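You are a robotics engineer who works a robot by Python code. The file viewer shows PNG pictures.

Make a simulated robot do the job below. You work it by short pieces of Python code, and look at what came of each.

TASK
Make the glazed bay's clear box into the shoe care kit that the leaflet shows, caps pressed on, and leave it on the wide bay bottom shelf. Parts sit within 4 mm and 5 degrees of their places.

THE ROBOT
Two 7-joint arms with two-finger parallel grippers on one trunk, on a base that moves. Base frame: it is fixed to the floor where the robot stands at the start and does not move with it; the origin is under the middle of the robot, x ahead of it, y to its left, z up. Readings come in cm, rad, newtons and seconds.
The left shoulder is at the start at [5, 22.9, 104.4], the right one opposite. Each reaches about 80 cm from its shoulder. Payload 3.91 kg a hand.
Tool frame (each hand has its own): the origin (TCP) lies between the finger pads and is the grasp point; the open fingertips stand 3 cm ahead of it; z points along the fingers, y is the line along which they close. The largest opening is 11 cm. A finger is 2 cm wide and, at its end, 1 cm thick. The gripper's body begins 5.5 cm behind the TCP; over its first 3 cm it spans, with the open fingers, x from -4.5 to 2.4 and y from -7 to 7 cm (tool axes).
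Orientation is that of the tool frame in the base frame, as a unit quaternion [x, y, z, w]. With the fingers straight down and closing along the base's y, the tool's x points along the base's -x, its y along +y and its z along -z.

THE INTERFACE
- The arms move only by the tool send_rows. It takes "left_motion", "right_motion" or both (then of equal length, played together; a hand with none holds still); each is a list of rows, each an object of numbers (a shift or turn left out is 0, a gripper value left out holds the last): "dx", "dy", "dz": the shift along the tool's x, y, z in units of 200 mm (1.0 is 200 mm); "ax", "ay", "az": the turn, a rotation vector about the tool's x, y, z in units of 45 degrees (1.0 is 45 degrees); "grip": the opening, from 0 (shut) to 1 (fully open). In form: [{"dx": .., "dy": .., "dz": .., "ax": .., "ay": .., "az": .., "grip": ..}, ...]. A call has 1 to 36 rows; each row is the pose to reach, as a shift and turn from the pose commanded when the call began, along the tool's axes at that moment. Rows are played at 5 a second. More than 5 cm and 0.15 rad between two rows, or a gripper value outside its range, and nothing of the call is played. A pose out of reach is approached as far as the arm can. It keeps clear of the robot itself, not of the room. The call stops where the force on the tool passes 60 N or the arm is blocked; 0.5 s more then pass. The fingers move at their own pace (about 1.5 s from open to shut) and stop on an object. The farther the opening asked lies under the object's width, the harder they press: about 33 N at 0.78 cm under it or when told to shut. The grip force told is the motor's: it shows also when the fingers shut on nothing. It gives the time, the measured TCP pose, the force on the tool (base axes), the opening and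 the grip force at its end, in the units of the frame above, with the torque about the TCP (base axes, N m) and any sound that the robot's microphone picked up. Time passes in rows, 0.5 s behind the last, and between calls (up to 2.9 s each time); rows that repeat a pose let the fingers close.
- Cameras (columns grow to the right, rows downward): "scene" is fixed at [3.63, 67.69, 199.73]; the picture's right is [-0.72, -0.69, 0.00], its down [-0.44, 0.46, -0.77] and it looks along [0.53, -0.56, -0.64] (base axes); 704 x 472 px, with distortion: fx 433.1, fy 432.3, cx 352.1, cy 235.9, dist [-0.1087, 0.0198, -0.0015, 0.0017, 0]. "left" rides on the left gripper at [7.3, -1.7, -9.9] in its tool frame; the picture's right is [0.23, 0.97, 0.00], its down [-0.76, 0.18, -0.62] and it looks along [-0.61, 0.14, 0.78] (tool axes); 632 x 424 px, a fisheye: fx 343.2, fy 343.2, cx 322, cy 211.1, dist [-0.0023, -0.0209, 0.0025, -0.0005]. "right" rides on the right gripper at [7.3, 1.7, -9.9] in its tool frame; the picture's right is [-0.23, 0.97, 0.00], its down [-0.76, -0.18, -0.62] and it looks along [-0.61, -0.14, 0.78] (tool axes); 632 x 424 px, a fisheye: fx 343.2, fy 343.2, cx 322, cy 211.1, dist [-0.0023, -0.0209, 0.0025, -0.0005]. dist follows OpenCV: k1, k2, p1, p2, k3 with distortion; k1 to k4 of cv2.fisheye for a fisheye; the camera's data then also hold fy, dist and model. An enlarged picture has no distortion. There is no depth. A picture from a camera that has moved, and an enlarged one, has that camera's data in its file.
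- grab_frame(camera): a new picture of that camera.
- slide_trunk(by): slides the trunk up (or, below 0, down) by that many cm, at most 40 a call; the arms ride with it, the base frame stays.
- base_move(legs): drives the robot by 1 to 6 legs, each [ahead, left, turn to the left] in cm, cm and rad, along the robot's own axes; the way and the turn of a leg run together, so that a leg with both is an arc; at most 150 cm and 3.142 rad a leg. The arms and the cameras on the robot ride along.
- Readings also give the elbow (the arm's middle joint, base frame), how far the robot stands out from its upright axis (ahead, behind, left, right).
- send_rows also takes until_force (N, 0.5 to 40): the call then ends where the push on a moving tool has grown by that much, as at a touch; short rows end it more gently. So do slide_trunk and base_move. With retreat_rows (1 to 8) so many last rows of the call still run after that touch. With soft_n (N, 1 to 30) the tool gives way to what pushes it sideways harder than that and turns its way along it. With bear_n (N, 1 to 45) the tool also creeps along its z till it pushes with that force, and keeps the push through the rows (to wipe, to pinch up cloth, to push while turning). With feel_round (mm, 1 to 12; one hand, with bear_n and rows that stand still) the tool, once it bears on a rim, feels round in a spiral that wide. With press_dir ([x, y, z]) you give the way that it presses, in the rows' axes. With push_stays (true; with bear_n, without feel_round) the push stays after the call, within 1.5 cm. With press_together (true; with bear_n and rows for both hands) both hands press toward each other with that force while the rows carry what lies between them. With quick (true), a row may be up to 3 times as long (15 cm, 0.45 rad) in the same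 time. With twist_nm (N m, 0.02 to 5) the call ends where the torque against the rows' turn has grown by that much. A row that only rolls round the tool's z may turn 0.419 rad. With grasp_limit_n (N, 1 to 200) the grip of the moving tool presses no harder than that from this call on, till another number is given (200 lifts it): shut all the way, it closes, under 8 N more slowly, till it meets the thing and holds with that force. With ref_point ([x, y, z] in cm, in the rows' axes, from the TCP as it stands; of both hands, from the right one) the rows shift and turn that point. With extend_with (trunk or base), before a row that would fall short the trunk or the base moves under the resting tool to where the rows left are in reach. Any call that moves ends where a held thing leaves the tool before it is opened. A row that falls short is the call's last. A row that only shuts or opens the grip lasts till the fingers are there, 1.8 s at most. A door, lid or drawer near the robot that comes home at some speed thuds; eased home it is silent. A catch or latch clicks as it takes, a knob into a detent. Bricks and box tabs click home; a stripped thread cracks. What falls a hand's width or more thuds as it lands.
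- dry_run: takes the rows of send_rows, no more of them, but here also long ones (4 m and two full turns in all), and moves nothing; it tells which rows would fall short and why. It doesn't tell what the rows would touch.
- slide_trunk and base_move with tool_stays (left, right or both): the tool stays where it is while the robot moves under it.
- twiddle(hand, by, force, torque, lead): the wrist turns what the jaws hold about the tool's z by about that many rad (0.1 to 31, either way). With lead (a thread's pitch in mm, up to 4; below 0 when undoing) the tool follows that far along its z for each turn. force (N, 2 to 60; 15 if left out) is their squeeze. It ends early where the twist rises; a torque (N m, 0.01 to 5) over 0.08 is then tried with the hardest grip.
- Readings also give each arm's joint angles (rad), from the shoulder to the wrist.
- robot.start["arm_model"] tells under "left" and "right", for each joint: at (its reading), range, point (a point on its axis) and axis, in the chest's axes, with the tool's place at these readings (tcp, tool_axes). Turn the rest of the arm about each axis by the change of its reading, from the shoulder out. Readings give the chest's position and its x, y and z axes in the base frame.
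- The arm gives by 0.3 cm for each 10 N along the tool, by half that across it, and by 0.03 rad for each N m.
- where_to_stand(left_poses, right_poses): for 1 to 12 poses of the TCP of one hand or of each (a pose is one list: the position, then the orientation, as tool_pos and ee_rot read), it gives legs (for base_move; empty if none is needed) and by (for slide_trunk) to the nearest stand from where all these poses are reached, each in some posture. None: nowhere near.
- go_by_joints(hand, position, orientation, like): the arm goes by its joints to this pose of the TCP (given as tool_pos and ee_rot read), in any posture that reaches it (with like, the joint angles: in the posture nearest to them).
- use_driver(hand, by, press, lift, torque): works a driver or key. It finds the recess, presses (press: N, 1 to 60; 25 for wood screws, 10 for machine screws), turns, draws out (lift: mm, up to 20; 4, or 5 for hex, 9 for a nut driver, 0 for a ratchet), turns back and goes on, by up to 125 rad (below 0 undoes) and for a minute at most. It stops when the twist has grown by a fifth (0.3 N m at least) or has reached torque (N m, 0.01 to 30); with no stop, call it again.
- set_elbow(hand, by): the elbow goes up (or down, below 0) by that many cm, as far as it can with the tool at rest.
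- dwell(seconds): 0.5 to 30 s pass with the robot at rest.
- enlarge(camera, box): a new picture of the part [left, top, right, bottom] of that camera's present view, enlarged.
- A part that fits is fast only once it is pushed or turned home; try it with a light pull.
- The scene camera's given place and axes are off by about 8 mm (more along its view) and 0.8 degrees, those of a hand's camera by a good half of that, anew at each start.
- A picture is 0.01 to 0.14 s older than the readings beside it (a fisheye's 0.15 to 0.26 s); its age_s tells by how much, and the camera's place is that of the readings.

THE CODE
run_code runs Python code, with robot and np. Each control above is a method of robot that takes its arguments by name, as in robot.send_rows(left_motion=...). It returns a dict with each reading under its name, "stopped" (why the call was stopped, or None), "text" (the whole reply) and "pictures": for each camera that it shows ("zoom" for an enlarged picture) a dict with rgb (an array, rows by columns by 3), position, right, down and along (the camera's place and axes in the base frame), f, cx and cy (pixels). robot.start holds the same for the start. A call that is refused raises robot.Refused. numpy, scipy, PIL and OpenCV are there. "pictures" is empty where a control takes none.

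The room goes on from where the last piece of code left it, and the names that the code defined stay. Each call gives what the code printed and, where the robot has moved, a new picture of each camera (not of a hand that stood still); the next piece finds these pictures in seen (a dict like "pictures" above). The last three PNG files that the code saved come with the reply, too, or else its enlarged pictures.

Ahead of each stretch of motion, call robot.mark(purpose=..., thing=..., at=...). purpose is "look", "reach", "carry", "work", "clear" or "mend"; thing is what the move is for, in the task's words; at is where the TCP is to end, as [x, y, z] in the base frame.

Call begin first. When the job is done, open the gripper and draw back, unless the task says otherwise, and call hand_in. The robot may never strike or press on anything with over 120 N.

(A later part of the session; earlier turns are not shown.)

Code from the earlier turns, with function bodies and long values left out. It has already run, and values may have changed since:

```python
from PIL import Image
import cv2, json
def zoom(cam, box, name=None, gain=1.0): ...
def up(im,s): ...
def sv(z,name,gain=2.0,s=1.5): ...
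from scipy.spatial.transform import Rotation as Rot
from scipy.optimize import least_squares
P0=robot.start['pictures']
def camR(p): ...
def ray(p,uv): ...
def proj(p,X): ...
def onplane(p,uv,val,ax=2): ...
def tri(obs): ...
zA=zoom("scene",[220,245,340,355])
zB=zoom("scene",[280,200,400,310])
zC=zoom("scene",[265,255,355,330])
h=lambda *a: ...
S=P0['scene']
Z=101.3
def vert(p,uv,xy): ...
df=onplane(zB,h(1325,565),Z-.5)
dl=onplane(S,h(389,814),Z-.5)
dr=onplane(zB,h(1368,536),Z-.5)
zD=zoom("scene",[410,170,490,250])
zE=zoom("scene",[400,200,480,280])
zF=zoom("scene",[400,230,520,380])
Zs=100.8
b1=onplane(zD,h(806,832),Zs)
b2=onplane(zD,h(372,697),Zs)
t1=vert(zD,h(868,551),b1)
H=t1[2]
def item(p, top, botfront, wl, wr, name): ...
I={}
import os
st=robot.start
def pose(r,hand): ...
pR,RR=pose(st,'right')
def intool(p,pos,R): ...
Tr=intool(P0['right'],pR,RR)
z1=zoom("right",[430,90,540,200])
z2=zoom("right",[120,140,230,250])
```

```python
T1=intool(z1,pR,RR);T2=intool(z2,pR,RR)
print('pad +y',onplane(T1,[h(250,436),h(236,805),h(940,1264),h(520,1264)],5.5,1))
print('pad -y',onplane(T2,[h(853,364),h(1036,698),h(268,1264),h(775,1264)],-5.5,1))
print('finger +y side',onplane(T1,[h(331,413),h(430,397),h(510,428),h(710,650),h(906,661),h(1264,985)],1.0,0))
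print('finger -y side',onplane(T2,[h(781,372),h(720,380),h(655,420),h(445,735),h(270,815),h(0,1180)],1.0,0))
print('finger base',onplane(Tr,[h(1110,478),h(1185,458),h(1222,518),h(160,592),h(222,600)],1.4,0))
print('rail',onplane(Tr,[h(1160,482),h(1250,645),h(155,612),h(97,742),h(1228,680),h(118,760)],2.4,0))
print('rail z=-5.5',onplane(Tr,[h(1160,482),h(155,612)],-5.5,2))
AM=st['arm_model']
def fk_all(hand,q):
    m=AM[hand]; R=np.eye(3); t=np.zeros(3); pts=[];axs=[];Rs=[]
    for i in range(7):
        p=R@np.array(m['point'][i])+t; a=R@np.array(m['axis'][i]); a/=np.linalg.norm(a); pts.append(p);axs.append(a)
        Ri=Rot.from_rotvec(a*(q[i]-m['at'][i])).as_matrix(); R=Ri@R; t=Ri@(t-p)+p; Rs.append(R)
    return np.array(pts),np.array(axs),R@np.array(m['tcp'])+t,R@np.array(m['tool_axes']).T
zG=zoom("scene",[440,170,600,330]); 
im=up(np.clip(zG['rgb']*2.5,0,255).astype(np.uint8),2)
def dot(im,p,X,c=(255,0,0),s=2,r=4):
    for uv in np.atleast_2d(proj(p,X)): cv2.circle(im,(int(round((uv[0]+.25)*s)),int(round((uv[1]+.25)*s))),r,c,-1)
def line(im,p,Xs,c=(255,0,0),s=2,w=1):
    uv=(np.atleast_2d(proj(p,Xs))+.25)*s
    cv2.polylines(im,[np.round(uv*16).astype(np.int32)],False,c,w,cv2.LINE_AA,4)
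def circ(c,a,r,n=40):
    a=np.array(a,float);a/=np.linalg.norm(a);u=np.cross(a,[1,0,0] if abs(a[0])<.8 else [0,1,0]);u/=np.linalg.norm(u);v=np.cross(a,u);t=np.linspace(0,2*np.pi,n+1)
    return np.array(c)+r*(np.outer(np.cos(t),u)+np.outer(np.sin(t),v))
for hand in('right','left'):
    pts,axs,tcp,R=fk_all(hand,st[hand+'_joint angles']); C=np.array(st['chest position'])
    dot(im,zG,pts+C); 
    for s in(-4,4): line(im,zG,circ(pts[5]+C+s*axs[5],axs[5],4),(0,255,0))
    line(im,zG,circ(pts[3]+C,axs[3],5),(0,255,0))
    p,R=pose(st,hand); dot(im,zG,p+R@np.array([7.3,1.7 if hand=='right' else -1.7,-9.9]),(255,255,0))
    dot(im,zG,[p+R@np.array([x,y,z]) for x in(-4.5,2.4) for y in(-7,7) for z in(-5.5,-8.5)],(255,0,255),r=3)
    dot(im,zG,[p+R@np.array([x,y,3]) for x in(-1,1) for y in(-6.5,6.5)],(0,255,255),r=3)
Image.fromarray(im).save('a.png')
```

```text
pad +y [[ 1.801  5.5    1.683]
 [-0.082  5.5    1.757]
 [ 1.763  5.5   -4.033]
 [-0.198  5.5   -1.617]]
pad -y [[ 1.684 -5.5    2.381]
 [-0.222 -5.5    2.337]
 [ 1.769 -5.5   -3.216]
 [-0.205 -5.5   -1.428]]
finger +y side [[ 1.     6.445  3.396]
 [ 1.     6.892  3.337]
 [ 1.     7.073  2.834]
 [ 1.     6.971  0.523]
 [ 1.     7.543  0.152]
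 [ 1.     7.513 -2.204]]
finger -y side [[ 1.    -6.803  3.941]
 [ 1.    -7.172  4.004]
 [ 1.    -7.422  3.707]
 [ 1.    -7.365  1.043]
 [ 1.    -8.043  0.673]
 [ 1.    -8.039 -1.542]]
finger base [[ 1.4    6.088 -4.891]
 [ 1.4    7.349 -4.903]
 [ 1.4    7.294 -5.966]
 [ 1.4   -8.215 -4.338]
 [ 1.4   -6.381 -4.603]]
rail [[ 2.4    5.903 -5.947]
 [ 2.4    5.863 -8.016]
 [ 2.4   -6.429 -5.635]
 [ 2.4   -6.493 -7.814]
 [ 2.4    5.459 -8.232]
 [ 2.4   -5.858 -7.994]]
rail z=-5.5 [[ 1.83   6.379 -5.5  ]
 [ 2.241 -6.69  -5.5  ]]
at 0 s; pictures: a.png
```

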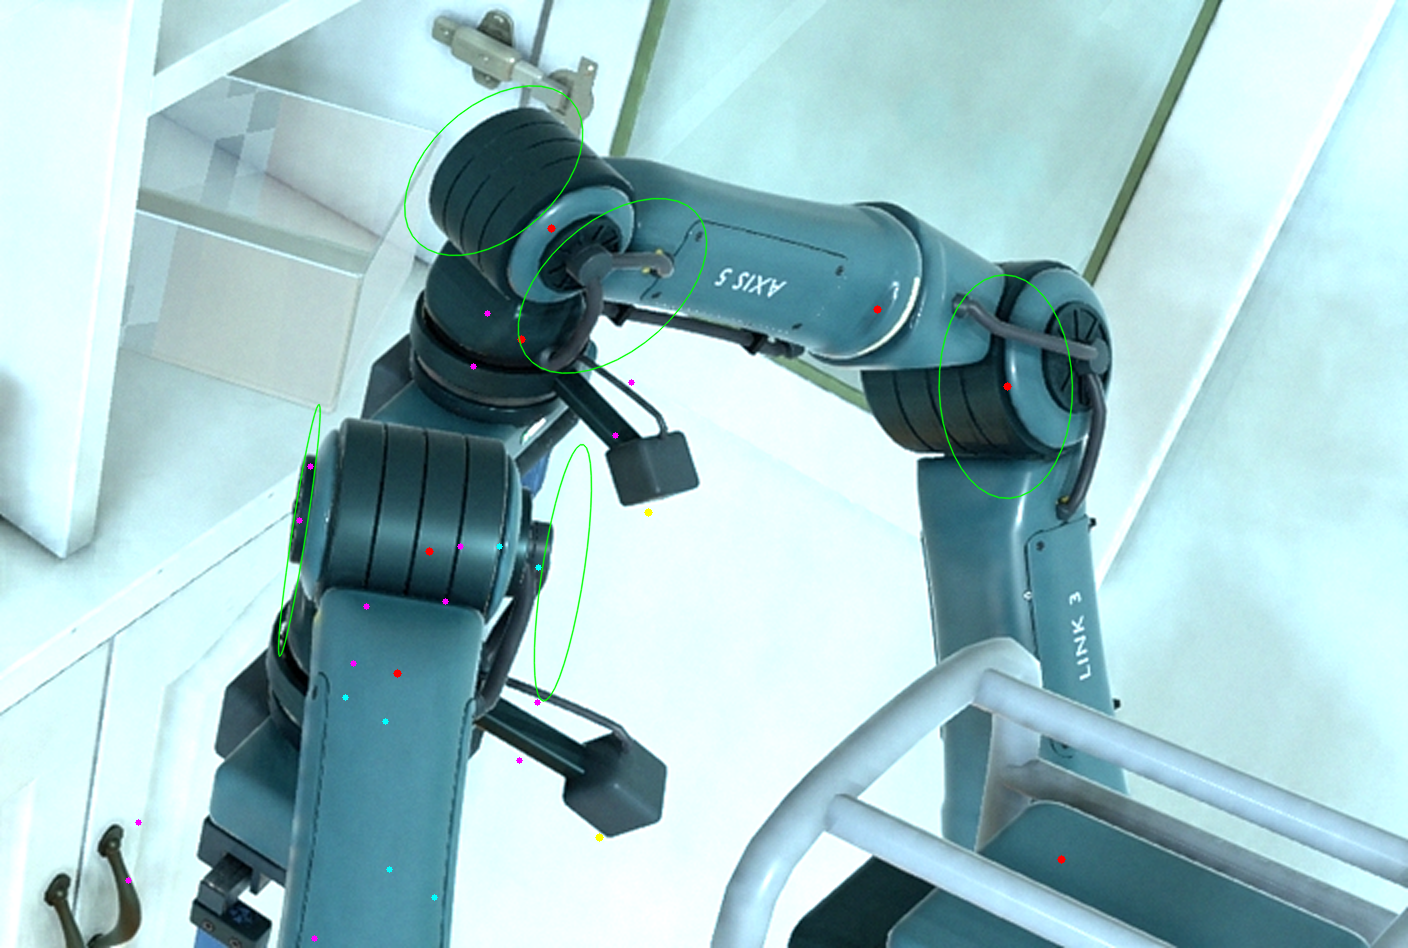

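```python
# nominal mount in tool frame (from the camera's own data)
Rn=np.array([[-0.2290,0.9734,0.0],[-0.7605,-0.1789,-0.6242],[-0.6076,-0.1429,0.7813]]); U,_,Vt=np.linalg.svd(Rn); Rn=U@Vt
tn=np.array([7.3,1.7,-9.9])
def camdir(p,uv):  # ray in camera axes
    q=dict(p); q['right'],q['down'],q['along']=np.eye(3); return ray(q,uv)
lines=[ # (picture, pts, point fn, dir)
 (z1,[h(248,470),h(237,790)],lambda g:[0,g[0],g[2]],[1,0,0]),
 (z1,[h(262,850),h(512,1245)],lambda g:[-g[1],g[0],0],[0,0,1]),
 (z1,[h(262,455),h(940,1260)],lambda g:[g[1],g[0],0],[0,0,1]),
 (z2,[h(864,378),h(1030,682)],lambda g:[0,-g[0],g[2]],[1,0,0]),
 (z2,[h(1028,718),h(777,1260)],lambda g:[-g[1],-g[0],0],[0,0,1]),
 (z2,[h(838,385),h(272,1260)],lambda g:[g[1],-g[0],0],[0,0,1]),
]
def resf(x):
    R=Rn@Rot.from_rotvec(x[:3]).as_matrix().T; t=tn+x[3:6]; g=x[6:9]; r=[]
    for p,uvs,f,d in lines:
        n=np.cross(np.array(f(g))-t,d); n/=np.linalg.norm(n)
        for uv in uvs: r.append((camdir(p,uv)@R)@n*1376/1.0)
    return np.r_[r,x[:3]/0.006,x[3:6]/0.35,(g-[5.54,0.97,2.97])/[0.04,0.05,0.05]]
s=least_squares(resf,np.r_[np.zeros(6),5.5,1,3]); print(np.degrees(s.x[:3]),s.x[3:],s.fun)
HC={'R':Rn@Rot.from_rotvec(s.x[:3]).as_matrix().T,'t':tn+s.x[3:6]}
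def tcam(p): 
    q=dict(p); q['position']=HC['t']; q['right'],q['down'],q['along']=HC['R']; return q
T1=tcam(z1);T2=tcam(z2);Tr=tcam(P0['right'])
print('finger +y side',onplane(T1,[h(331,413),h(430,397),h(510,428),h(710,650),h(906,661),h(1264,985)],.95,0))
print('finger -y side',onplane(T2,[h(781,372),h(720,380),h(655,420),h(445,735),h(270,815),h(0,1180)],.95,0))
print('finger base',onplane(Tr,[h(1110,478),h(1185,458),h(1222,518),h(160,592),h(222,600)],1.3,0))
print('rail z=-5.5',onplane(Tr,[h(1160,482),h(155,612)],-5.5,2))
print('rail',onplane(Tr,[h(1160,482),h(1250,645),h(155,612),h(97,742),h(1228,680),h(118,760)],1.8,0))
```

```text
[ 0.448  0.338 -0.836] [-0.61  -0.066  0.687  5.568  0.98   2.956] [ 0.173  0.792  0.723 -0.518 -1.59   0.365 -0.057  0.567 -0.975  0.881 -0.057 -0.625  1.305  0.982 -2.431 -1.744 -0.189  1.964  0.709  0.196 -0.281]
finger +y side [[ 0.95   5.96   3.059]
 [ 0.95   6.377  3.021]
 [ 0.95   6.548  2.559]
 [ 0.95   6.461  0.406]
 [ 0.95   6.995  0.08 ]
 [ 0.95   6.974 -2.104]]
finger -y side [[ 0.95  -5.979  3.045]
 [ 0.95  -6.301  3.088]
 [ 0.95  -6.514  2.811]
 [ 0.95  -6.426  0.422]
 [ 0.95  -7.007  0.071]
 [ 0.95  -6.971 -1.904]]
finger base [[ 1.3    5.667 -4.6  ]
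 [ 1.3    6.84  -4.585]
 [ 1.3    6.792 -5.567]
 [ 1.3   -7.089 -4.389]
 [ 1.3   -5.504 -4.587]]
rail z=-5.5 [[ 2.117  5.569 -5.5  ]
 [ 2.171 -5.567 -5.5  ]]
rail [[ 1.8    5.842 -5.243]
 [ 1.8    5.81  -7.313]
 [ 1.8   -6.158 -5.195]
 [ 1.8   -6.181 -7.292]
 [ 1.8    5.403 -7.535]
 [ 1.8   -5.585 -7.456]]
at 0 s; pictures: none, as the robot has not moved
```

```python
def rect(p,O,U,V,ur,vr,res=40,gain=2.5):
    us=np.arange(ur[0],ur[1],1/res); vs=np.arange(vr[1],vr[0],-1/res)
    G=np.array(O)+us[None,:,None]*np.array(U)+vs[:,None,None]*np.array(V)
    uv=proj(p,G.reshape(-1,3)).reshape(len(vs),len(us),2).astype(np.float32)
    im=cv2.remap(p['rgb'],uv[...,0],uv[...,1],cv2.INTER_CUBIC)
    return np.clip(im*float(gain),0,255).astype(np.uint8)
def grid(im,ur,vr,res,step=1):
    im=im.copy()
    for u in np.arange(np.ceil(ur[0]/step)*step,ur[1],step):
        x=int(round((u-ur[0])*res)); cv2.line(im,(x,0),(x,8),(255,255,0),1); cv2.putText(im,'%g'%u,(x-6,22),0,0.4,(255,255,0),1)
        for v in np.arange(np.ceil(vr[0]/step)*step,vr[1],step): cv2.circle(im,(x,int(round((vr[1]-v)*res))),1,(255,255,0),-1)
    for v in np.arange(np.ceil(vr[0]/step)*step,vr[1],step):
        y=int(round((vr[1]-v)*res)); cv2.line(im,(0,y),(8,y),(255,255,0),1); cv2.putText(im,'%g'%v,(10,y+4),0,0.4,(255,255,0),1)
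    return im
def avg(cam,box,n=4):
    zs=[zoom(cam,box) for _ in range(n)]; z=dict(zs[0]); z['rgb']=np.mean([q['rgb'] for q in zs],0).astype(np.float32); return z
zC=avg("scene",[265,250,355,330])
def dirn(a): return np.array([np.cos(np.radians(a)),np.sin(np.radians(a)),0])
ims=[]
for O,a in [([64.56,7.28+.2,Z],3.8),([67.43,13.25+.2,Z],-4.9)]:
    ims.append(grid(rect(zC,O,dirn(a),[0,0,1],(-1,23),(-1,9),55,3.5),(-1,23),(-1,9),55))
Image.fromarray(np.vstack(ims)).save('a.png')
# leaflet, seen flat
zL=avg("scene",[285,110,360,160])
src=np.float32([h(564,302),h(854,192),h(971,662),h(690,777)]); dst=np.float32([[60,60],[60+680,60],[60+680,60+892],[60,60+892]])
Image.fromarray(np.clip(cv2.warpPerspective(zL['rgb'],cv2.getPerspectiveTransform(src,dst),(800,1010),flags=cv2.INTER_CUBIC)*2.2,0,255).astype(np.uint8)).save('b.png')
```

```text
at 0 s; pictures: a.png, b.png
```

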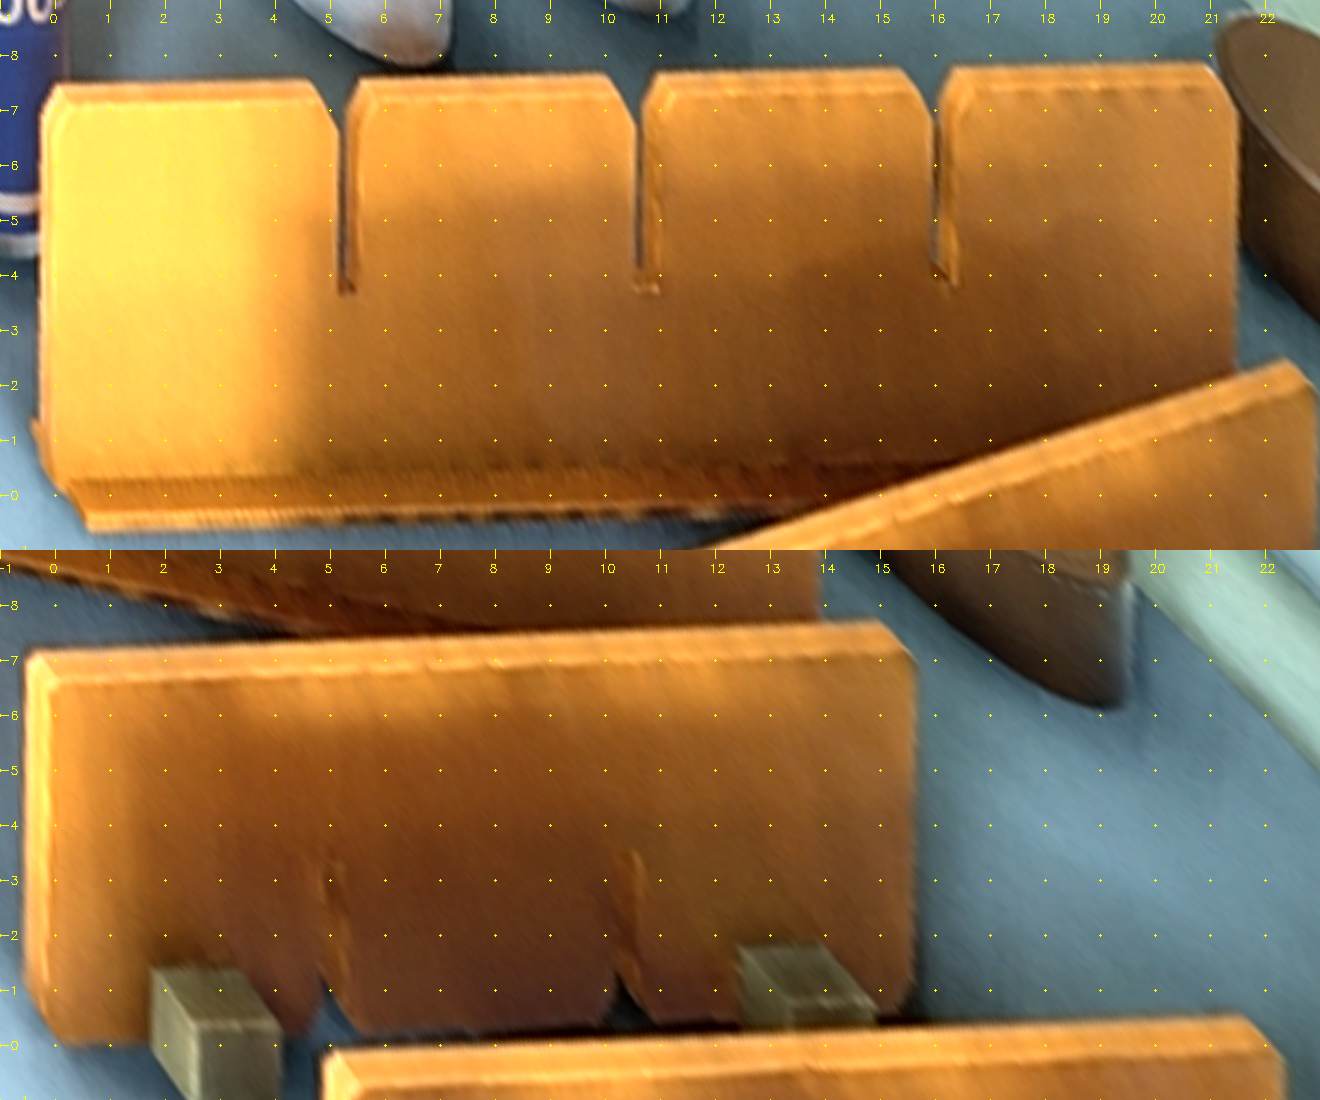

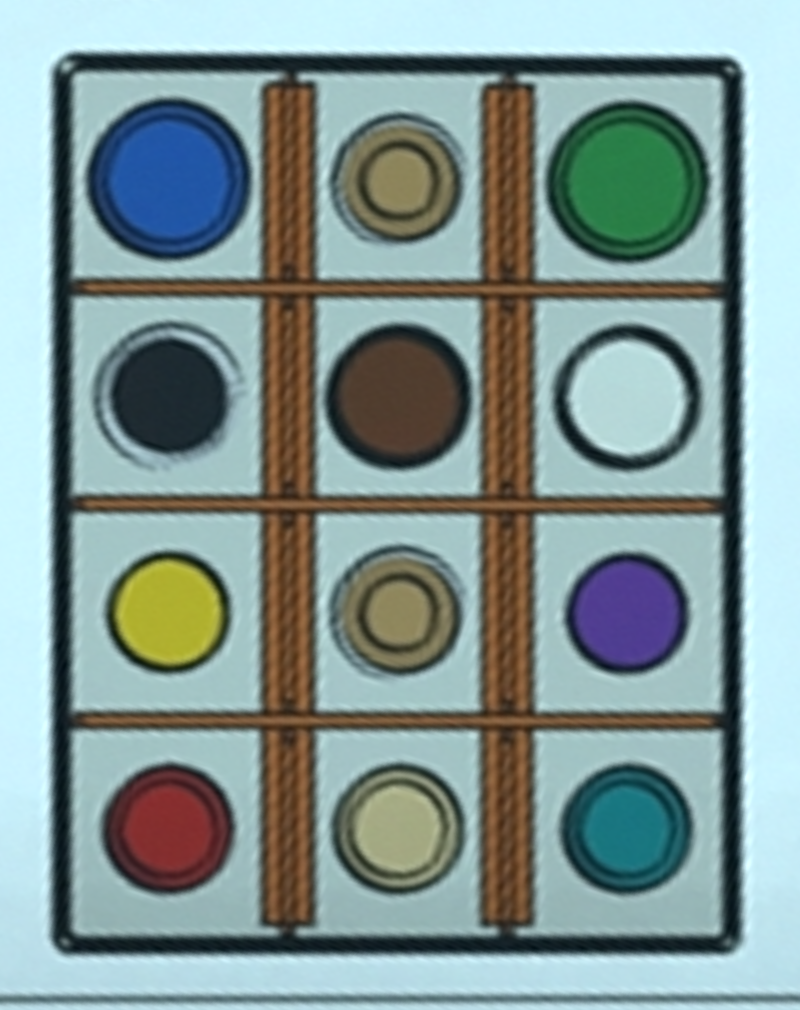

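```python
def Rtool(psi,th,top=True):
    ps,t=np.radians(psi),np.radians(th)
    z=np.array([np.sin(t)*np.cos(ps),np.sin(t)*np.sin(ps),-np.cos(t)]); x=np.array([np.cos(t)*np.cos(ps),np.cos(t)*np.sin(ps),np.sin(t)])
    if not top: x=-x
    return np.c_[x,np.cross(z,x),z]
def Rz(a): return Rot.from_euler('z',a,degrees=True).as_matrix()
def rv(a,ang):
    a=a*1.0; K=np.array([[0,-a[2],a[1]],[a[2],0,-a[0]],[-a[1],a[0],0]]); return np.eye(3)+np.sin(ang)*K+(1-np.cos(ang))*K@K
AMn={hd:{k:np.array(v,float) for k,v in AM[hd].items()} for hd in AM}
for hd in AMn: AMn[hd]['axis']/=np.linalg.norm(AMn[hd]['axis'],axis=1)[:,None]
def fk_all(hand,q):
    m=AMn[hand]; R=np.eye(3); t=np.zeros(3); pts=np.zeros((7,3));axs=np.zeros((7,3))
    for i in range(7):
        p=R@m['point'][i]+t; a=R@m['axis'][i]; pts[i]=p;axs[i]=a
        Ri=rv(a,q[i]-m['at'][i]); R=Ri@R; t=Ri@(t-p)+p
    return pts,axs,R@m['tcp']+t,R@m['tool_axes'].T
def swivel(hand,pts):
    S_,E,W=pts[1],pts[3],pts[5]; n=(W-S_)/np.linalg.norm(W-S_); d=np.array([0,0,-1.]); d-=n*(d@n); d/=np.linalg.norm(d)
    o=np.cross(n,d)*(-1 if hand=='right' else 1); e=E-S_
    return np.degrees(np.arctan2(e@o,e@d))   # 0 = elbow down, 90 = out
def ik(hand,pos,R,chest,head,sw,q0):
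    Rc=Rz(head); p=Rc.T@(np.array(pos)-chest); Rl=Rc.T@R; lo,hi=AMn[hand]['range'].T
    def f(q):
        pts,axs,t,Rt=fk_all(hand,q); return np.r_[t-p,Rot.from_matrix(Rt@Rl.T).as_rotvec()*20,(swivel(hand,pts)-sw)*0.01]
    s=least_squares(f,np.clip(q0,lo+.021,hi-.021),bounds=(lo+.02,hi-.02),max_nfev=60)
    pts,axs,t,Rt=fk_all(hand,s.x)
    return s.x,np.linalg.norm(s.fun[:6]),pts@Rc.T+chest,axs@Rc.T,swivel(hand,pts)
print(swivel('right',fk_all('right',st['right_joint angles'])[0]),swivel('left',fk_all('left',st['left_joint angles'])[0]))
rng=np.random.default_rng(0)
def ikall(hand,pos,R,chest,head,sw,n=14):
    lo,hi=AMn[hand]['range'].T; out=[]
    for i in range(n):
        q,e,pts,axs,s=ik(hand,pos,R,chest,head,sw,rng.uniform(lo,hi))
        if e<0.05 and abs(s-sw)<3 and not any(np.abs(q-o).max()<.1 for o,_ in out): out.append((q,pts[3]))
    return out
for sw in (30,60,90):
  for top in (True,False):
    for q,e in ikall('right',[67.2,-39.9,111],Rtool(15.3,42,top),np.array([0,0,124.5]),0,sw): print(sw,top,q,e)
```

```text
116.14492103289545 132.3897839683463
30 True [ 1.011  0.611 -0.268  1.112 -2.288  1.359 -0.301] [ 27.788 -40.256 112.491]
30 False [ 1.009  0.6   -0.248  1.112  0.837 -1.367 -0.309] [ 27.905 -40.006 112.355]
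30 False [ 1.009  0.6   -0.249  1.112 -2.305  1.367  2.833] [ 27.905 -40.005 112.354]
60 True [ 1.19   0.833 -0.818  1.112  1.234 -1.127  2.982] [ 25.853 -44.866 117.613]
60 True [ 1.19   0.834 -0.819  1.112 -1.908  1.127 -0.159] [ 25.852 -44.867 117.615]
60 False [ 1.19   0.833 -0.819  1.112  1.234 -1.127 -0.16 ] [ 25.861 -44.861 117.623]
60 False [ 1.189  0.833 -0.817  1.112 -1.909  1.128  2.982] [ 25.864 -44.851 117.602]
90 True [ 1.587  0.933 -1.578  1.112 -1.486  0.851 -0.117] [ 25.047 -46.623 124.814]
90 False [ 1.587  0.933 -1.578  1.111  1.656 -0.851 -0.118] [ 25.056 -46.616 124.818]
at 0 s; pictures: none, as the robot has not moved
```

```python
CA=-4.9; RC=Rz(CA)
def W(u,v,z=0.): return RC@np.array([u,v,z],float)
def UV(X): return np.array(X,float)@RC
def obb(c,yaw,half): return ('b',np.array(c,float),Rz(yaw),np.array(half,float))
def cbox(u0,u1,v0,v1,z0,z1): return obb(W((u0+u1)/2,(v0+v1)/2,(z0+z1)/2),CA,[(u1-u0)/2,(v1-v0)/2,(z1-z0)/2])
def cyl(xy,r,z0,z1): return ('c',np.array([xy[0],xy[1],(z0+z1)/2]),r,(z1-z0)/2)
def sdf(o,P):
    if o[0]=='b': q=np.abs((P-o[1])@o[2])-o[3]
    else: d=P-o[1]; q=np.c_[np.hypot(d[:,0],d[:,1])-o[2],np.abs(d[:,2])-o[3]]
    return np.linalg.norm(np.maximum(q,0),axis=1)+np.minimum(q.max(1),0)
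def boxpts(x0,x1,y0,y1,z0,z1,s):
    g=[np.linspace(a,b,max(2,int(np.ceil((b-a)/s))+1)) for a,b in((x0,x1),(y0,y1),(z0,z1))]
    G=np.stack(np.meshgrid(*g,indexing='ij'),-1); m=np.zeros(G.shape[:3],bool); m[[0,-1]]=1;m[:,[0,-1]]=1;m[:,:,[0,-1]]=1
    return G[m]
FING=np.vstack([boxpts(-1,1,0,1,.3,3,.3),boxpts(-1,1,0,1.5,-4.5,.3,.5),boxpts(-1.35,1.35,0,1.5,-5.5,-4.4,.6)])
BODY=np.vstack([boxpts(-2.0,2.0,-6.2,6.2,-7.5,-5.3,.6),boxpts(-2.4,2.4,-6.2,6.2,-12,-7.4,.8),boxpts(-4.5,-2.4,-3.5,3.5,-12,-6.5,.8)])
def handpts(pos,R,w,ysign=1):
    F=np.vstack([FING+[0,w/2,0],(FING+[0,w/2,0])*[1,-1,1]])
    sp=np.array([[0,0,-12.5,3.6],[0,0,-14.5,3.5],[0,0,-17,3.3],[0,0,-19,3.3],[8.2,1.9*ysign,-11.1,2.2],[6,1.4*ysign,-12.6,1.5],[4.2,1*ysign,-13.6,1.5]])
    return {'finger':(F@R.T+pos,0),'body':(BODY@R.T+pos,0),'flange':(sp[:4,:3]@R.T+pos,sp[:4,3]),'cam':(sp[4:,:3]@R.T+pos,sp[4:,3])}
def armpts(pts,axs):
    E,Wr,Sh=pts[3],pts[5],pts[1]; t=np.linspace(0,1,12)[:,None]
    wr=np.vstack([circ(Wr+s*axs[5],axs[5],r,16) for s,r in((-3.2,3.3),(0,3.3),(3.2,3.3),(-4.9,1.2),(4.9,1.2))])
    return {'wrist':(wr,0),'fore':(Wr+(E-Wr)*t,3.5+1.3*t[:,0]),'elbow':(np.array([E+axs[3]*s for s in(-2,2)]),5.0),'upper':(E+(Sh-E)*t,5.0)}
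def clear(parts,env,skip=()):
    out=[]
    for pn,(P,r) in parts.items():
        c=P.mean(0); rad=np.linalg.norm(P-c,axis=1).max()+np.max(r)
        for en,o in env.items():
            if (pn,en) in skip or en in skip: continue
            if sdf(o,c[None])[0]-rad>4: continue
            out.append((round(float((sdf(o,P)-r).min()),2),pn,en))
    return sorted(out)
def cabinet(zs=100.8,uf=57.5,ud=62.2,vl=62.3,vr=-15.7,ub=97.3,zt=140.3,zg=130.4,vg=-55.1):
    return {'shelf':cbox(uf,ub,vg-3,110,0,zs),'upper':cbox(ud,ub,vr,vl,zt,zt+2.4),'divL':cbox(ud,ub,vl,vl+2.4,zs,220),'divR':cbox(ud,ub,vr-2.4,vr,zs,220),
      'back':cbox(ub,ub+3,vg,110,0,220),'gshelf':cbox(ud,ub,vg,vr-2.4,zg,zg+2.4),'gside':cbox(ud,ub,vg-2.4,vg,zs,220),'door':cbox(18,ud,vg-3,vg+.3,zs,220),'hinge':cbox(56,69,vg,vg+2.5,113,123),
      'lshelf':cbox(ud,ub,vl+2.4,110,130,133),'handles':cbox(54.5,uf,-30,110,70,92)}
print(UV([74.3,-62,0]),UV([60.3,-60.3,0]), UV(onplane(S,h(1175,535),101)), UV(onplane(S,h(1002,383),112)))
for k,(c,D,Hh) in I.items(): print(k,UV([*c,0])[:2])
zb=zoom("scene",[420,330,680,471]); sv(zb,'a.png',2.2,2)
```

```text
[ 79.324 -55.427   0.   ] [ 65.23  -54.929   0.   ] [ 21.763 -59.186 101.   ] [ 59.929 -59.891 112.   ]
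black [64.936 29.917]
cream [69.929 31.783]
white [75.091 33.088]
brush1 [83.135 34.533]
brush2 [88.887 31.915]
green [88.107 22.919]
blue [66.52   8.281]
yellow [64.362 -4.526]
teal [82.208  7.913]
red [76.453  2.708]
brown [90.286  4.907]
purple [91.548 -5.647]
capw [76.637  7.678]
capk [83.523  2.562]
capb [90.947 14.463]
at 0 s; pictures: a.png
```

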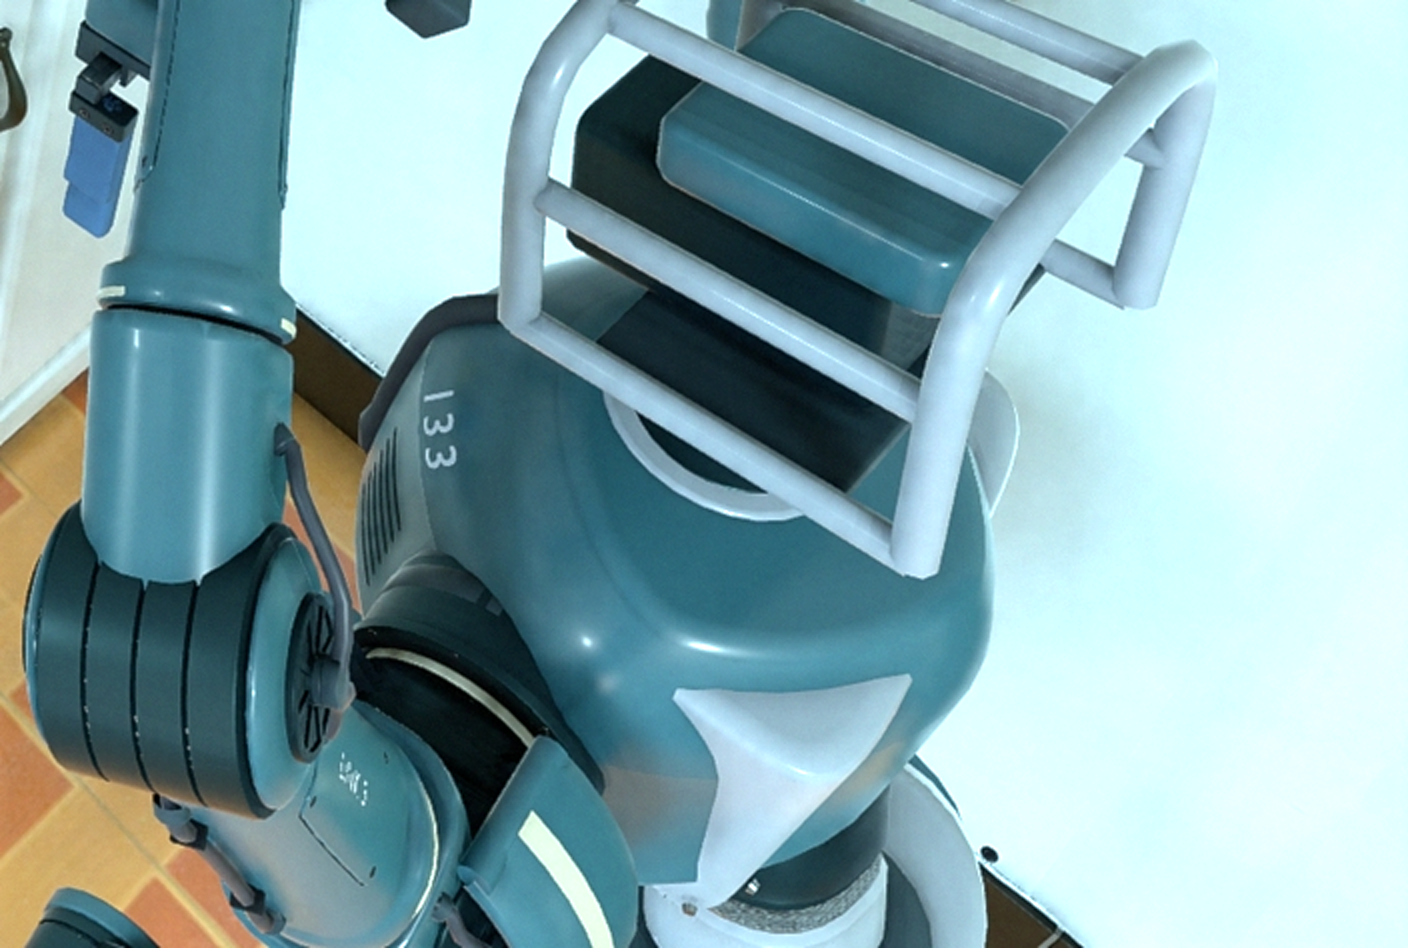

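```python
def tcp_from_corner(c,psi,th):
    R=Rtool(psi,th); return np.array(c,float)-R@np.array([-1,0,3.]),R
def K(u,v,z,psi,th): return tcp_from_corner(W(u,v,z),psi+CA,th)
keys={'boxplace':K(68.6,55,108.3,0,42),'L2pick':K(75.1,-2.1,107,-10.6,30),'L1pick':K(77.2,14.8,107,8.7,35),'Lin':K(71,49.5,118,0,35),'Lin2':K(66,49.5,107,0,30),'Lout':K(52,20,122,0,32),
 'Cfar_hi':K(74,46.8,117.5,90,42),'Cfar_lo':K(74,46.8,107,90,42),'Cfront':K(63.2,46.8,107,90,0),'Cturn':K(54,35,120,45,20),'purple':K(91.5,-5.6,112.3,-20,55),'brush2':K(88.9,31.9,112.3,0,55),
 'farL':K(76.7,52.5,113,10,55),'frontL':K(60.5,52.5,112.3,10,55),'frontLhi':K(60.5,52.5,124,10,55),'out':K(58,20,124,10,55),'capk':K(83.5,2.6,101.8,80,30),'capb':K(91,14.5,101.8,0,40),'capw':K(76.6,7.7,101.8,-45,40)}
lo,hi=AMn['right']['range'].T
def evalstand(ub,vb,hb,zc=125.5,sw=75,show=False):
    chest=W(ub,vb,zc); worst=[]
    for k,(p,R) in keys.items():
        q,e,pts,axs,s=ik('right',p,R,chest,hb+CA,sw,np.array([1.3,.8,-1.2,1.2,-1.7,1.0,0]))
        m=np.minimum(q-lo,hi-q); worst.append((round(m.min()-e,2),k,int(m.argmin())))
        if show: print(k,q,round(e,2),round(s),UV(pts[3]),UV(pts[5]))
    return sorted(worst)[:4]
for c in [(20,38,0),(20,34,10),(20,38,10),(17,36,15),(18,36,20),(15,34,25)]: print(c,evalstand(*c))
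evalstand(19,36,15,show=True)
```

```text
(20, 38, 0) [(np.float64(-2.44), 'out', 3), (np.float64(-0.11), 'Lout', 5), (np.float64(0.02), 'frontLhi', 5), (np.float64(0.07), 'capk', 3)]
(20, 34, 10) [(np.float64(-4.16), 'out', 3), (np.float64(-1.39), 'Lout', 3), (np.float64(0.01), 'frontLhi', 5), (np.float64(0.02), 'frontL', 5)]
(20, 38, 10) [(np.float64(-4.6), 'out', 3), (np.float64(-2.21), 'Lout', 3), (np.float64(0.01), 'frontL', 5), (np.float64(0.01), 'frontLhi', 5)]
(17, 36, 15) [(np.float64(-3.96), 'out', 3), (np.float64(-1.49), 'Lout', 5), (np.float64(0.01), 'frontLhi', 5), (np.float64(0.02), 'frontL', 5)]
(18, 36, 20) [(np.float64(-5.4), 'out', 3), (np.float64(-2.94), 'Lout', 3), (np.float64(0.01), 'frontL', 5), (np.float64(0.01), 'frontLhi', 5)]
(15, 34, 25) [(np.float64(-4.71), 'out', 3), (np.float64(-2.21), 'Lout', 3), (np.float64(0.01), 'frontL', 5), (np.float64(0.01), 'frontLhi', 5)]
boxplace [ 1.391 -0.021 -1.383  1.521 -2.51   1.837  1.597] 0.0 75 [ 58.556  25.6   120.337] [ 54.617  54.998 125.313]
L2pick [ 2.62   1.633 -2.546  1.906 -1.961  1.277  0.787] 0.01 85 [ 38.777 -14.509 123.986] [ 65.127  -0.239 126.549]
L1pick [ 0.897  1.22  -0.779  2.02  -2.141  1.365  0.802] 0.0 75 [ 47.057  -9.826 119.14 ] [ 65.53   13.014 125.591]
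Lin [ 1.572  0.124 -1.217  1.541 -2.232  1.918  1.446] 0.0 75 [ 60.202  21.285 126.22 ] [ 59.194  49.499 136.591]
Lin2 [ 1.392  0.154 -1.347  1.706 -2.259  1.86   1.641] 0.0 75 [ 59.964  20.337 120.438] [ 55.859  49.498 126.549]
Lout [ 2.006  1.075 -1.096  2.493 -1.226  1.987  1.695] 2.44 83 [ 50.51   -6.617 133.194] [ 43.555  20.835 143.323]
Cfar_hi [ 1.543  0.561 -1.236  1.442 -1.328  1.218 -0.45 ] 0.0 75 [ 59.94    7.846 125.387] [ 74.     32.818 134.515]
Cfar_lo [ 1.334  0.584 -1.262  1.485 -1.443  1.072 -0.518] 0.0 75 [ 59.171   6.996 119.785] [ 74.     32.818 124.015]
Cfront [ 1.447  0.211 -1.301  1.527 -1.706  1.807 -0.026] 0.0 75 [ 60.452  18.619 122.23 ] [ 63.2    47.794 129.   ]
Cturn [ 1.622  0.647 -0.991  2.276 -1.454  1.851  1.099] 0.0 75 [ 59.023   5.054 127.917] [ 49.339  30.338 141.013]
purple [ 1.023  1.242 -0.847  1.482 -2.466  1.078  0.893] 0.0 75 [ 47.32   -9.985 120.671] [ 75.1     0.368 125.732]
brush2 [ 1.342  0.645 -1.243  1.622 -2.632  1.384  1.188] 0.0 75 [ 58.705   5.213 120.254] [ 71.448  31.899 125.732]
farL [ 1.4    0.167 -1.34   1.598 -2.693  1.616  1.353] 0.0 75 [ 60.068  19.952 120.685] [ 59.513  49.468 126.432]
frontL [ 1.505  0.032 -1.516  1.978 -2.543  1.987  1.783] 0.01 85 [ 59.427  24.158 123.566] [ 43.319  49.464 125.732]
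frontLhi [ 1.81   0.033 -1.364  1.899 -2.227  1.987  1.722] 0.01 94 [ 58.549  23.864 133.263] [ 43.321  49.462 137.433]
out [ 1.809  1.21  -0.934  2.493 -1.612  1.846  1.277] 4.99 74 [ 48.528  -9.232 129.589] [ 45.297  17.694 142.593]
capk [ 1.198  1.069 -1.033  0.887 -1.325  1.512 -1.374] 0.0 75 [ 51.699  -6.227 120.474] [ 81.74   -7.384 121.35 ]
capb [ 1.106  0.938 -1.073  1.452 -2.327  1.125  0.79 ] 0.0 75 [ 53.427  -3.279 117.501] [ 77.619  14.5   119.291]
capw [ 0.884  1.073 -0.929  1.933 -2.555  1.804  1.658] 0.0 75 [ 49.443  -6.956 116.148] [ 67.137  17.161 119.291]
at 0 s; pictures: none, as the robot has not moved
```

```python
def sym(p,uvL,uvR):
    s=least_squares(lambda x:np.r_[proj(p,[x[0],x[1],x[2]])-uvL,proj(p,[x[0],-x[1],x[2]])-uvR],[0,10,130]); return s.x,s.fun
print(sym(zb,h(918,565),h(1135,300))); print(sym(zb,h(965,300),h(1195,55)))
print(onplane(zb,[h(520,325),h(540,90),h(600,10)],9.5,1))
for c in [(14,44,0),(12,40,0),(14,46,-5),(10,42,10),(12,50,0)]: print(c,[(float(a),b,c_) for a,b,c_ in evalstand(*c)])
evalstand(13,43,0,show=True)
```

```text
(array([ -4.606,   8.669, 125.119]), array([ 16.391,   8.066, -18.467,  -9.087]))
(array([ -1.299,   8.491, 138.198]), array([ 18.652,   9.778, -21.182, -11.104]))
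[[ 11.665   9.5   125.003]
 [ 14.355   9.5   137.589]
 [ 13.553   9.5   142.738]]
(14, 44, 0) [(-5.63, 'capk', 3), (0.09, 'out', 3), (0.11, 'frontLhi', 5), (0.16, 'Lout', 3)]
(12, 40, 0) [(-5.86, 'capk', 3), (0.13, 'Lout', 5), (0.14, 'out', 3), (0.16, 'boxplace', 1)]
(14, 46, -5) [(-7.46, 'capk', 3), (-0.91, 'purple', 3), (-0.21, 'capb', 3), (0.16, 'out', 3)]
(10, 42, 10) [(-5.46, 'capk', 3), (0.09, 'out', 3), (0.11, 'frontLhi', 5), (0.16, 'Lout', 3)]
(12, 50, 0) [(-8.87, 'capk', 3), (-2.4, 'purple', 3), (-0.81, 'capb', 3), (0.17, 'frontLhi', 5)]
boxplace [ 1.409 -0.126 -1.383  1.324 -2.502  1.588  1.351] 0.0 75 [ 48.166  25.947 120.962] [ 54.617  54.999 125.313]
L2pick [ 1.317  1.002 -1.13   1.279 -1.981  1.265  0.429] 0.0 75 [ 35.837  -5.05  121.743] [ 65.133  -0.235 126.549]
L1pick [ 1.317  0.833 -1.181  1.464 -2.023  1.193  0.456] 0.0 75 [ 39.703  -1.586 120.657] [ 65.531  13.014 125.591]
Lin [ 1.6   -0.029 -1.234  1.25  -2.235  1.675  1.142] 0.0 75 [ 48.895  22.895 127.068] [ 59.194  49.499 136.591]
Lin2 [ 1.416  0.041 -1.352  1.47  -2.266  1.651  1.322] 0.0 75 [ 48.744  20.783 121.131] [ 55.859  49.499 126.549]
Lout [ 1.666  1.066 -1.013  2.322 -1.634  1.825  1.186] 0.0 75 [ 34.307  -6.206 128.122] [ 41.183  19.999 141.183]
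Cfar_hi [ 1.622  0.138 -1.278  0.761 -1.161  1.377 -0.947] 0.0 75 [ 48.895  17.739 127.667] [ 74.     32.819 134.515]
Cfar_lo [ 1.442  0.172 -1.318  0.83  -1.211  1.232 -1.022] 0.0 75 [ 48.68   16.708 122.038] [ 74.     32.819 124.015]
Cfront [ 1.486  0.004 -1.314  1.166 -1.753  1.771 -0.437] 0.0 75 [ 48.935  21.92  123.381] [ 63.2    47.795 129.   ]
Cturn [ 1.626  0.611 -1.097  1.996 -1.519  1.725  0.606] 0.0 75 [ 44.311   3.762 127.862] [ 49.339  30.339 141.013]
purple [ 1.511  0.54  -1.283  0.439 -2.12   0.706  0.362] 0.0 75 [ 45.548   5.794 124.406] [ 75.101   0.369 125.732]
brush2 [ 1.441  0.283 -1.304  1.054 -2.498  1.021  0.898] 0.0 75 [ 48.111  13.28  122.094] [ 71.448  31.9   125.732]
farL [ 1.43   0.008 -1.347  1.307 -2.624  1.295  1.139] 0.0 75 [ 48.766  21.799 121.588] [ 59.513  49.469 126.432]
frontL [ 1.365  0.05  -1.396  1.899 -2.696  1.751  1.429] 0.0 75 [ 48.474  20.5   119.505] [ 43.313  49.468 125.732]
frontLhi [ 1.563 -0.009 -1.177  1.822 -2.496  1.867  1.304] 0.0 75 [ 48.984  22.222 126.029] [ 43.313  49.468 137.432]
out [ 1.487  1.226 -0.952  2.397 -1.986  1.412  0.966] 0.0 75 [ 30.058  -8.524 125.643] [ 40.813  16.969 137.432]
capk [ 1.507  0.469 -1.621  0.131 -0.996  1.386 -1.746] 6.1 75 [ 46.482   7.858 123.579] [ 74.062  -3.993 121.72 ]
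capb [ 1.401  0.321 -1.286  0.481 -1.971  0.843  0.191] 0.0 75 [ 47.683  12.15  120.974] [ 77.62   14.5   119.292]
capw [ 1.224  0.706 -1.214  1.379 -2.539  1.516  1.396] 0.0 75 [ 41.562   1.411 117.734] [ 67.137  17.161 119.291]
at 0 s; pictures: none, as the robot has not moved
```

```python
LOG=[]; last={'r':st}
def brief(r):
    last['r']={**last['r'],**{k:v for k,v in r.items() if k not in('pictures','text')}}
    L=last['r']; s='t %.1f stop:%s'%(L['t'],r['stopped'])
    print(s)
    for hd in('right',):
        print(' ',hd,L[hd+'_tool_pos'],L[hd+'_ee_rot'],'F',L[hd+'_force'],'T',L[hd+'_ft_torque'],'w',L[hd+'_width'],'g',L[hd+'_grip_force'],'elbow',L[hd+'_elbow'],'sw %.0f'%swivel(hd,fk_all(hd,L[hd+'_joint angles'])[0]),'q',L[hd+'_joint angles'])
    known=('t:','left_','right_','trunk travel','robot x','stands out','chest ')
    for ln in r['text'].split('\n'):
        if ln.strip() and not ln.startswith(known): print('  >>',ln)
    LOG.append({k:v for k,v in r.items() if k!='pictures'})
    return r
def mkrows(p0,R0,poses,grips=None):
    rows=[]
    for i,(p,R) in enumerate(poses):
        d=R0.T@(np.array(p)-p0)/20; a=Rot.from_matrix(R0.T@R).as_rotvec()/(np.pi/4)
        row=dict(zip(('dx','dy','dz','ax','ay','az'),[float(round(x,5)) for x in np.r_[d,a]]))
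        if grips is not None and grips[i] is not None: row['grip']=float(np.clip(grips[i]/11,0,1))
        rows.append(row)
    return rows
def ease(n,a=0.25):
    t=(np.arange(n)+.5)/n; v=np.minimum(1,np.minimum(t,1-t)/a); v=np.sin(v*np.pi/2); return np.cumsum(v)/v.sum()
def sstep(x): x=np.clip(x,0,1); return x*x*(3-2*x)
robot.mark(purpose="reach",thing="clear box in the glazed bay",at=[67.2,-39.9,111.0])
r=brief(robot.slide_trunk(by=21,tool_stays="both")); print(r['text'])
```

```text
t 3.8 stop:None
  right [33.73, -10.35, 124.36] [0.0, 1.0, 0.0, 0.0] F [-0.3, 0.3, -0.5] T [0.01, -0.01, 0.02] w 11.0 g 0.0 elbow [23.94, -38.71, 144.35] sw 117 q [2.382, 0.597, -1.855, 2.009, -0.89, 1.496, -1.854]
t: 3.8
left_tool_pos: [26.07, 12.24, 127.59]
left_ee_rot: [0.0, 1.0, -0.001, -0.001]
left_force: [0.8, 0.6, 0.6]
left_ft_torque: [-0.01, 0.02, 0.05]
left_width: 11.0
left_grip_force: 0.1
left_joint angles: [2.798, 0.632, -2.047, 2.176, -0.595, 1.415, -1.929]
left_elbow: [14.76, 39.69, 149.82]
right_tool_pos: [33.73, -10.35, 124.36]
right_ee_rot: [0.0, 1.0, 0.0, 0.0]
right_force: [-0.3, 0.3, -0.5]
right_ft_torque: [0.01, -0.01, 0.02]
right_width: 11.0
right_grip_force: 0.0
right_joint angles: [2.382, 0.597, -1.855, 2.009, -0.89, 1.496, -1.854]
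right_elbow: [23.94, -38.71, 144.35]
trunk travel left (down, up): [-47.4, 2.9]
robot x, y, heading: [-0.01, -0.16, 0.001]
stands out: [38.2, 29.5, 46.6, 45.2]
chest position: [0.07, 0.01, 125.3]
chest axes: [[1.0, 0.0, 0.0], [0.0, 1.0, 0.0], [0.0, 0.0, 1.0]]
at 4 s; pictures: scene
```

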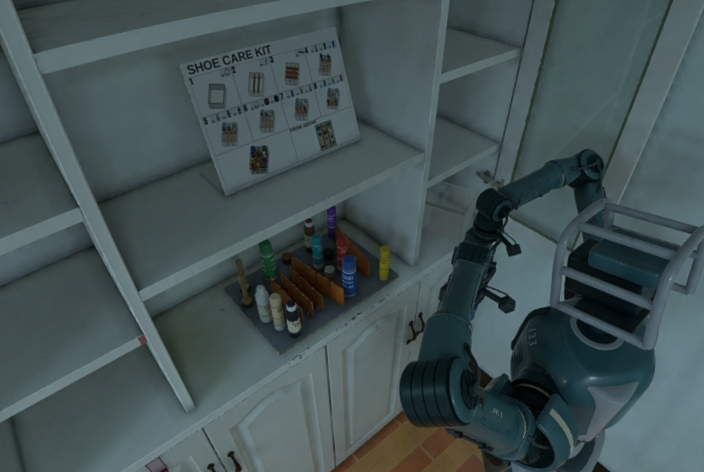

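```python
def state(hand):
    L=last['r']; p,R=pose(L,hand); return p,R,np.array(L[hand+'_joint angles']),np.array(L['chest position']),np.degrees(np.arctan2(L['chest axes'][0][1],L['chest axes'][0][0]))
def simarm(hand,poses,q=None,chest=None,head=None):
    _,_,q0,c0,h0=state(hand); q=q0 if q is None else np.array(q); chest=c0 if chest is None else chest; head=h0 if head is None else head
    Rc=Rz(head); lo,hi=AMn[hand]['range'].T; out=[]
    for p,R in poses:
        pl=Rc.T@(p-chest);Rl=Rc.T@R
        for it in range(25):
            pts,axs,t,Rt=fk_all(hand,q); e=np.r_[(pl-t)/100,Rot.from_matrix(Rl@Rt.T).as_rotvec()*.2]
            if np.linalg.norm(e)<2e-5: break
            J=np.vstack([np.cross(axs,t-pts).T/100,axs.T*.2]); 
            dq=J.T@np.linalg.solve(J@J.T+1e-5*np.eye(6),e); m=np.abs(dq).max()
            q=np.clip(q+dq*min(1,.2/m),lo,hi)
        out.append((q.copy(),pts@Rc.T+chest,axs@Rc.T,np.linalg.norm(e)*100,swivel(hand,pts)))
    return out
ENV=cabinet()
def boxwalls(c,yaw,L=22.3,Wd=16.9,H=10.8,t=.3,zs=100.8):
    R=Rz(yaw); c=np.array([c[0],c[1],zs])
    return {'wF':obb(c+R@[-L/2+t/2,0,H/2],yaw,[t/2,Wd/2,H/2]),'wB':obb(c+R@[L/2-t/2,0,H/2],yaw,[t/2,Wd/2,H/2]),
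            'wL':obb(c+R@[0,Wd/2-t/2,H/2],yaw,[L/2,t/2,H/2]),'wR':obb(c+R@[0,-Wd/2+t/2,H/2],yaw,[L/2,t/2,H/2])}
def check(hand,poses,grips,env,held=None,skip=(),show=6,q=None,chest=None,head=None):
    sim=simarm(hand,poses,q,chest,head); best={}
    for i,((p,R),s) in enumerate(zip(poses,sim)):
        parts=handpts(p,R,grips[i] if np.ndim(grips) else grips,1 if hand=='right' else -1); parts.update(armpts(s[1],s[2]))
        if held is not None: parts['held']=(held@R.T+p,0)
        for d,a,b in clear(parts,env,skip):
            if (a,b) not in best or d<best[(a,b)][0]: best[(a,b)]=(d,i)
    lo,hi=AMn[hand]['range'].T; Q=np.array([s[0] for s in sim]); m=np.minimum(Q-lo,hi-Q).min(0)
    print(hand,'n',len(poses),'err %.2f'%max(s[3] for s in sim),'sw',[int(s[4]) for s in sim[::max(1,len(sim)//5)]],int(sim[-1][4]),'jm',m.round(2),'qend',Q[-1].round(2))
    print('  ',sorted([(v[0],k[0],k[1],v[1]) for k,v in best.items()])[:show]); return sim
pr,Rr,*_=state('right'); pl,Rl,*_=state('left')
n=30; s_=ease(n)
PR=[(pr+(np.array([54,-43.5,119])-pr)*s,Rtool(180+(15.3-180)*s,42*sstep((s-.3)/.7))) for s in s_]
GR=[11-7*s for s in s_]
tl=Rz(0)@np.array([34,31,106.])
PL=[(pl+(tl-pl)*s+np.array([4,3,0])*np.sin(np.pi*s),Rtool(-30*s,55*s,False)) for s in s_]
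env={**ENV,**boxwalls((69.5,-48),15.3)}
check('right',PR,GR,env); check('left',PL,11,env)
rowsR=mkrows(pr,Rr,PR,GR); rowsL=mkrows(pl,Rl,PL)
print(robot.dry_run(left_motion=rowsL,right_motion=rowsR)['text'])
```

```text
right n 30 err 0.00 sw [116, 114, 111, 102, 96] 98 jm [0.46 1.   0.11 0.51 1.54 0.5  1.15] qend [ 2.5   1.29 -2.46  1.64 -1.33  0.85 -0.03]
   [(-1.52, 'elbow', 'door', 25), (-1.09, 'upper', 'door', 25), (-0.89, 'fore', 'door', 25), (3.08, 'cam', 'gshelf', 29), (4.7, 'finger', 'wF', 29), (4.93, 'finger', 'wL', 27)]
left n 30 err 2.66 sw [131, 122, 104, 79, 75] 102 jm [0.17 0.43 0.03 0.   0.87 0.59 0.  ] qend [ 1.39  1.95 -1.82  2.48 -1.99  0.31 -3.  ]
   []
left hand would fall short: row 16, 17, 18, 19, 20, 21, 22, 23, 24, 25, 26, 27, 28, 29, 30 (row 16: joint 4 at its end (1 is at the shoulder); short by 1.2 cm and 0.052 rad; another posture of the arm reaches the last pose; with extend_with the robot looks for a place from which the rows are in reach)
at 4 s; pictures: scene
```

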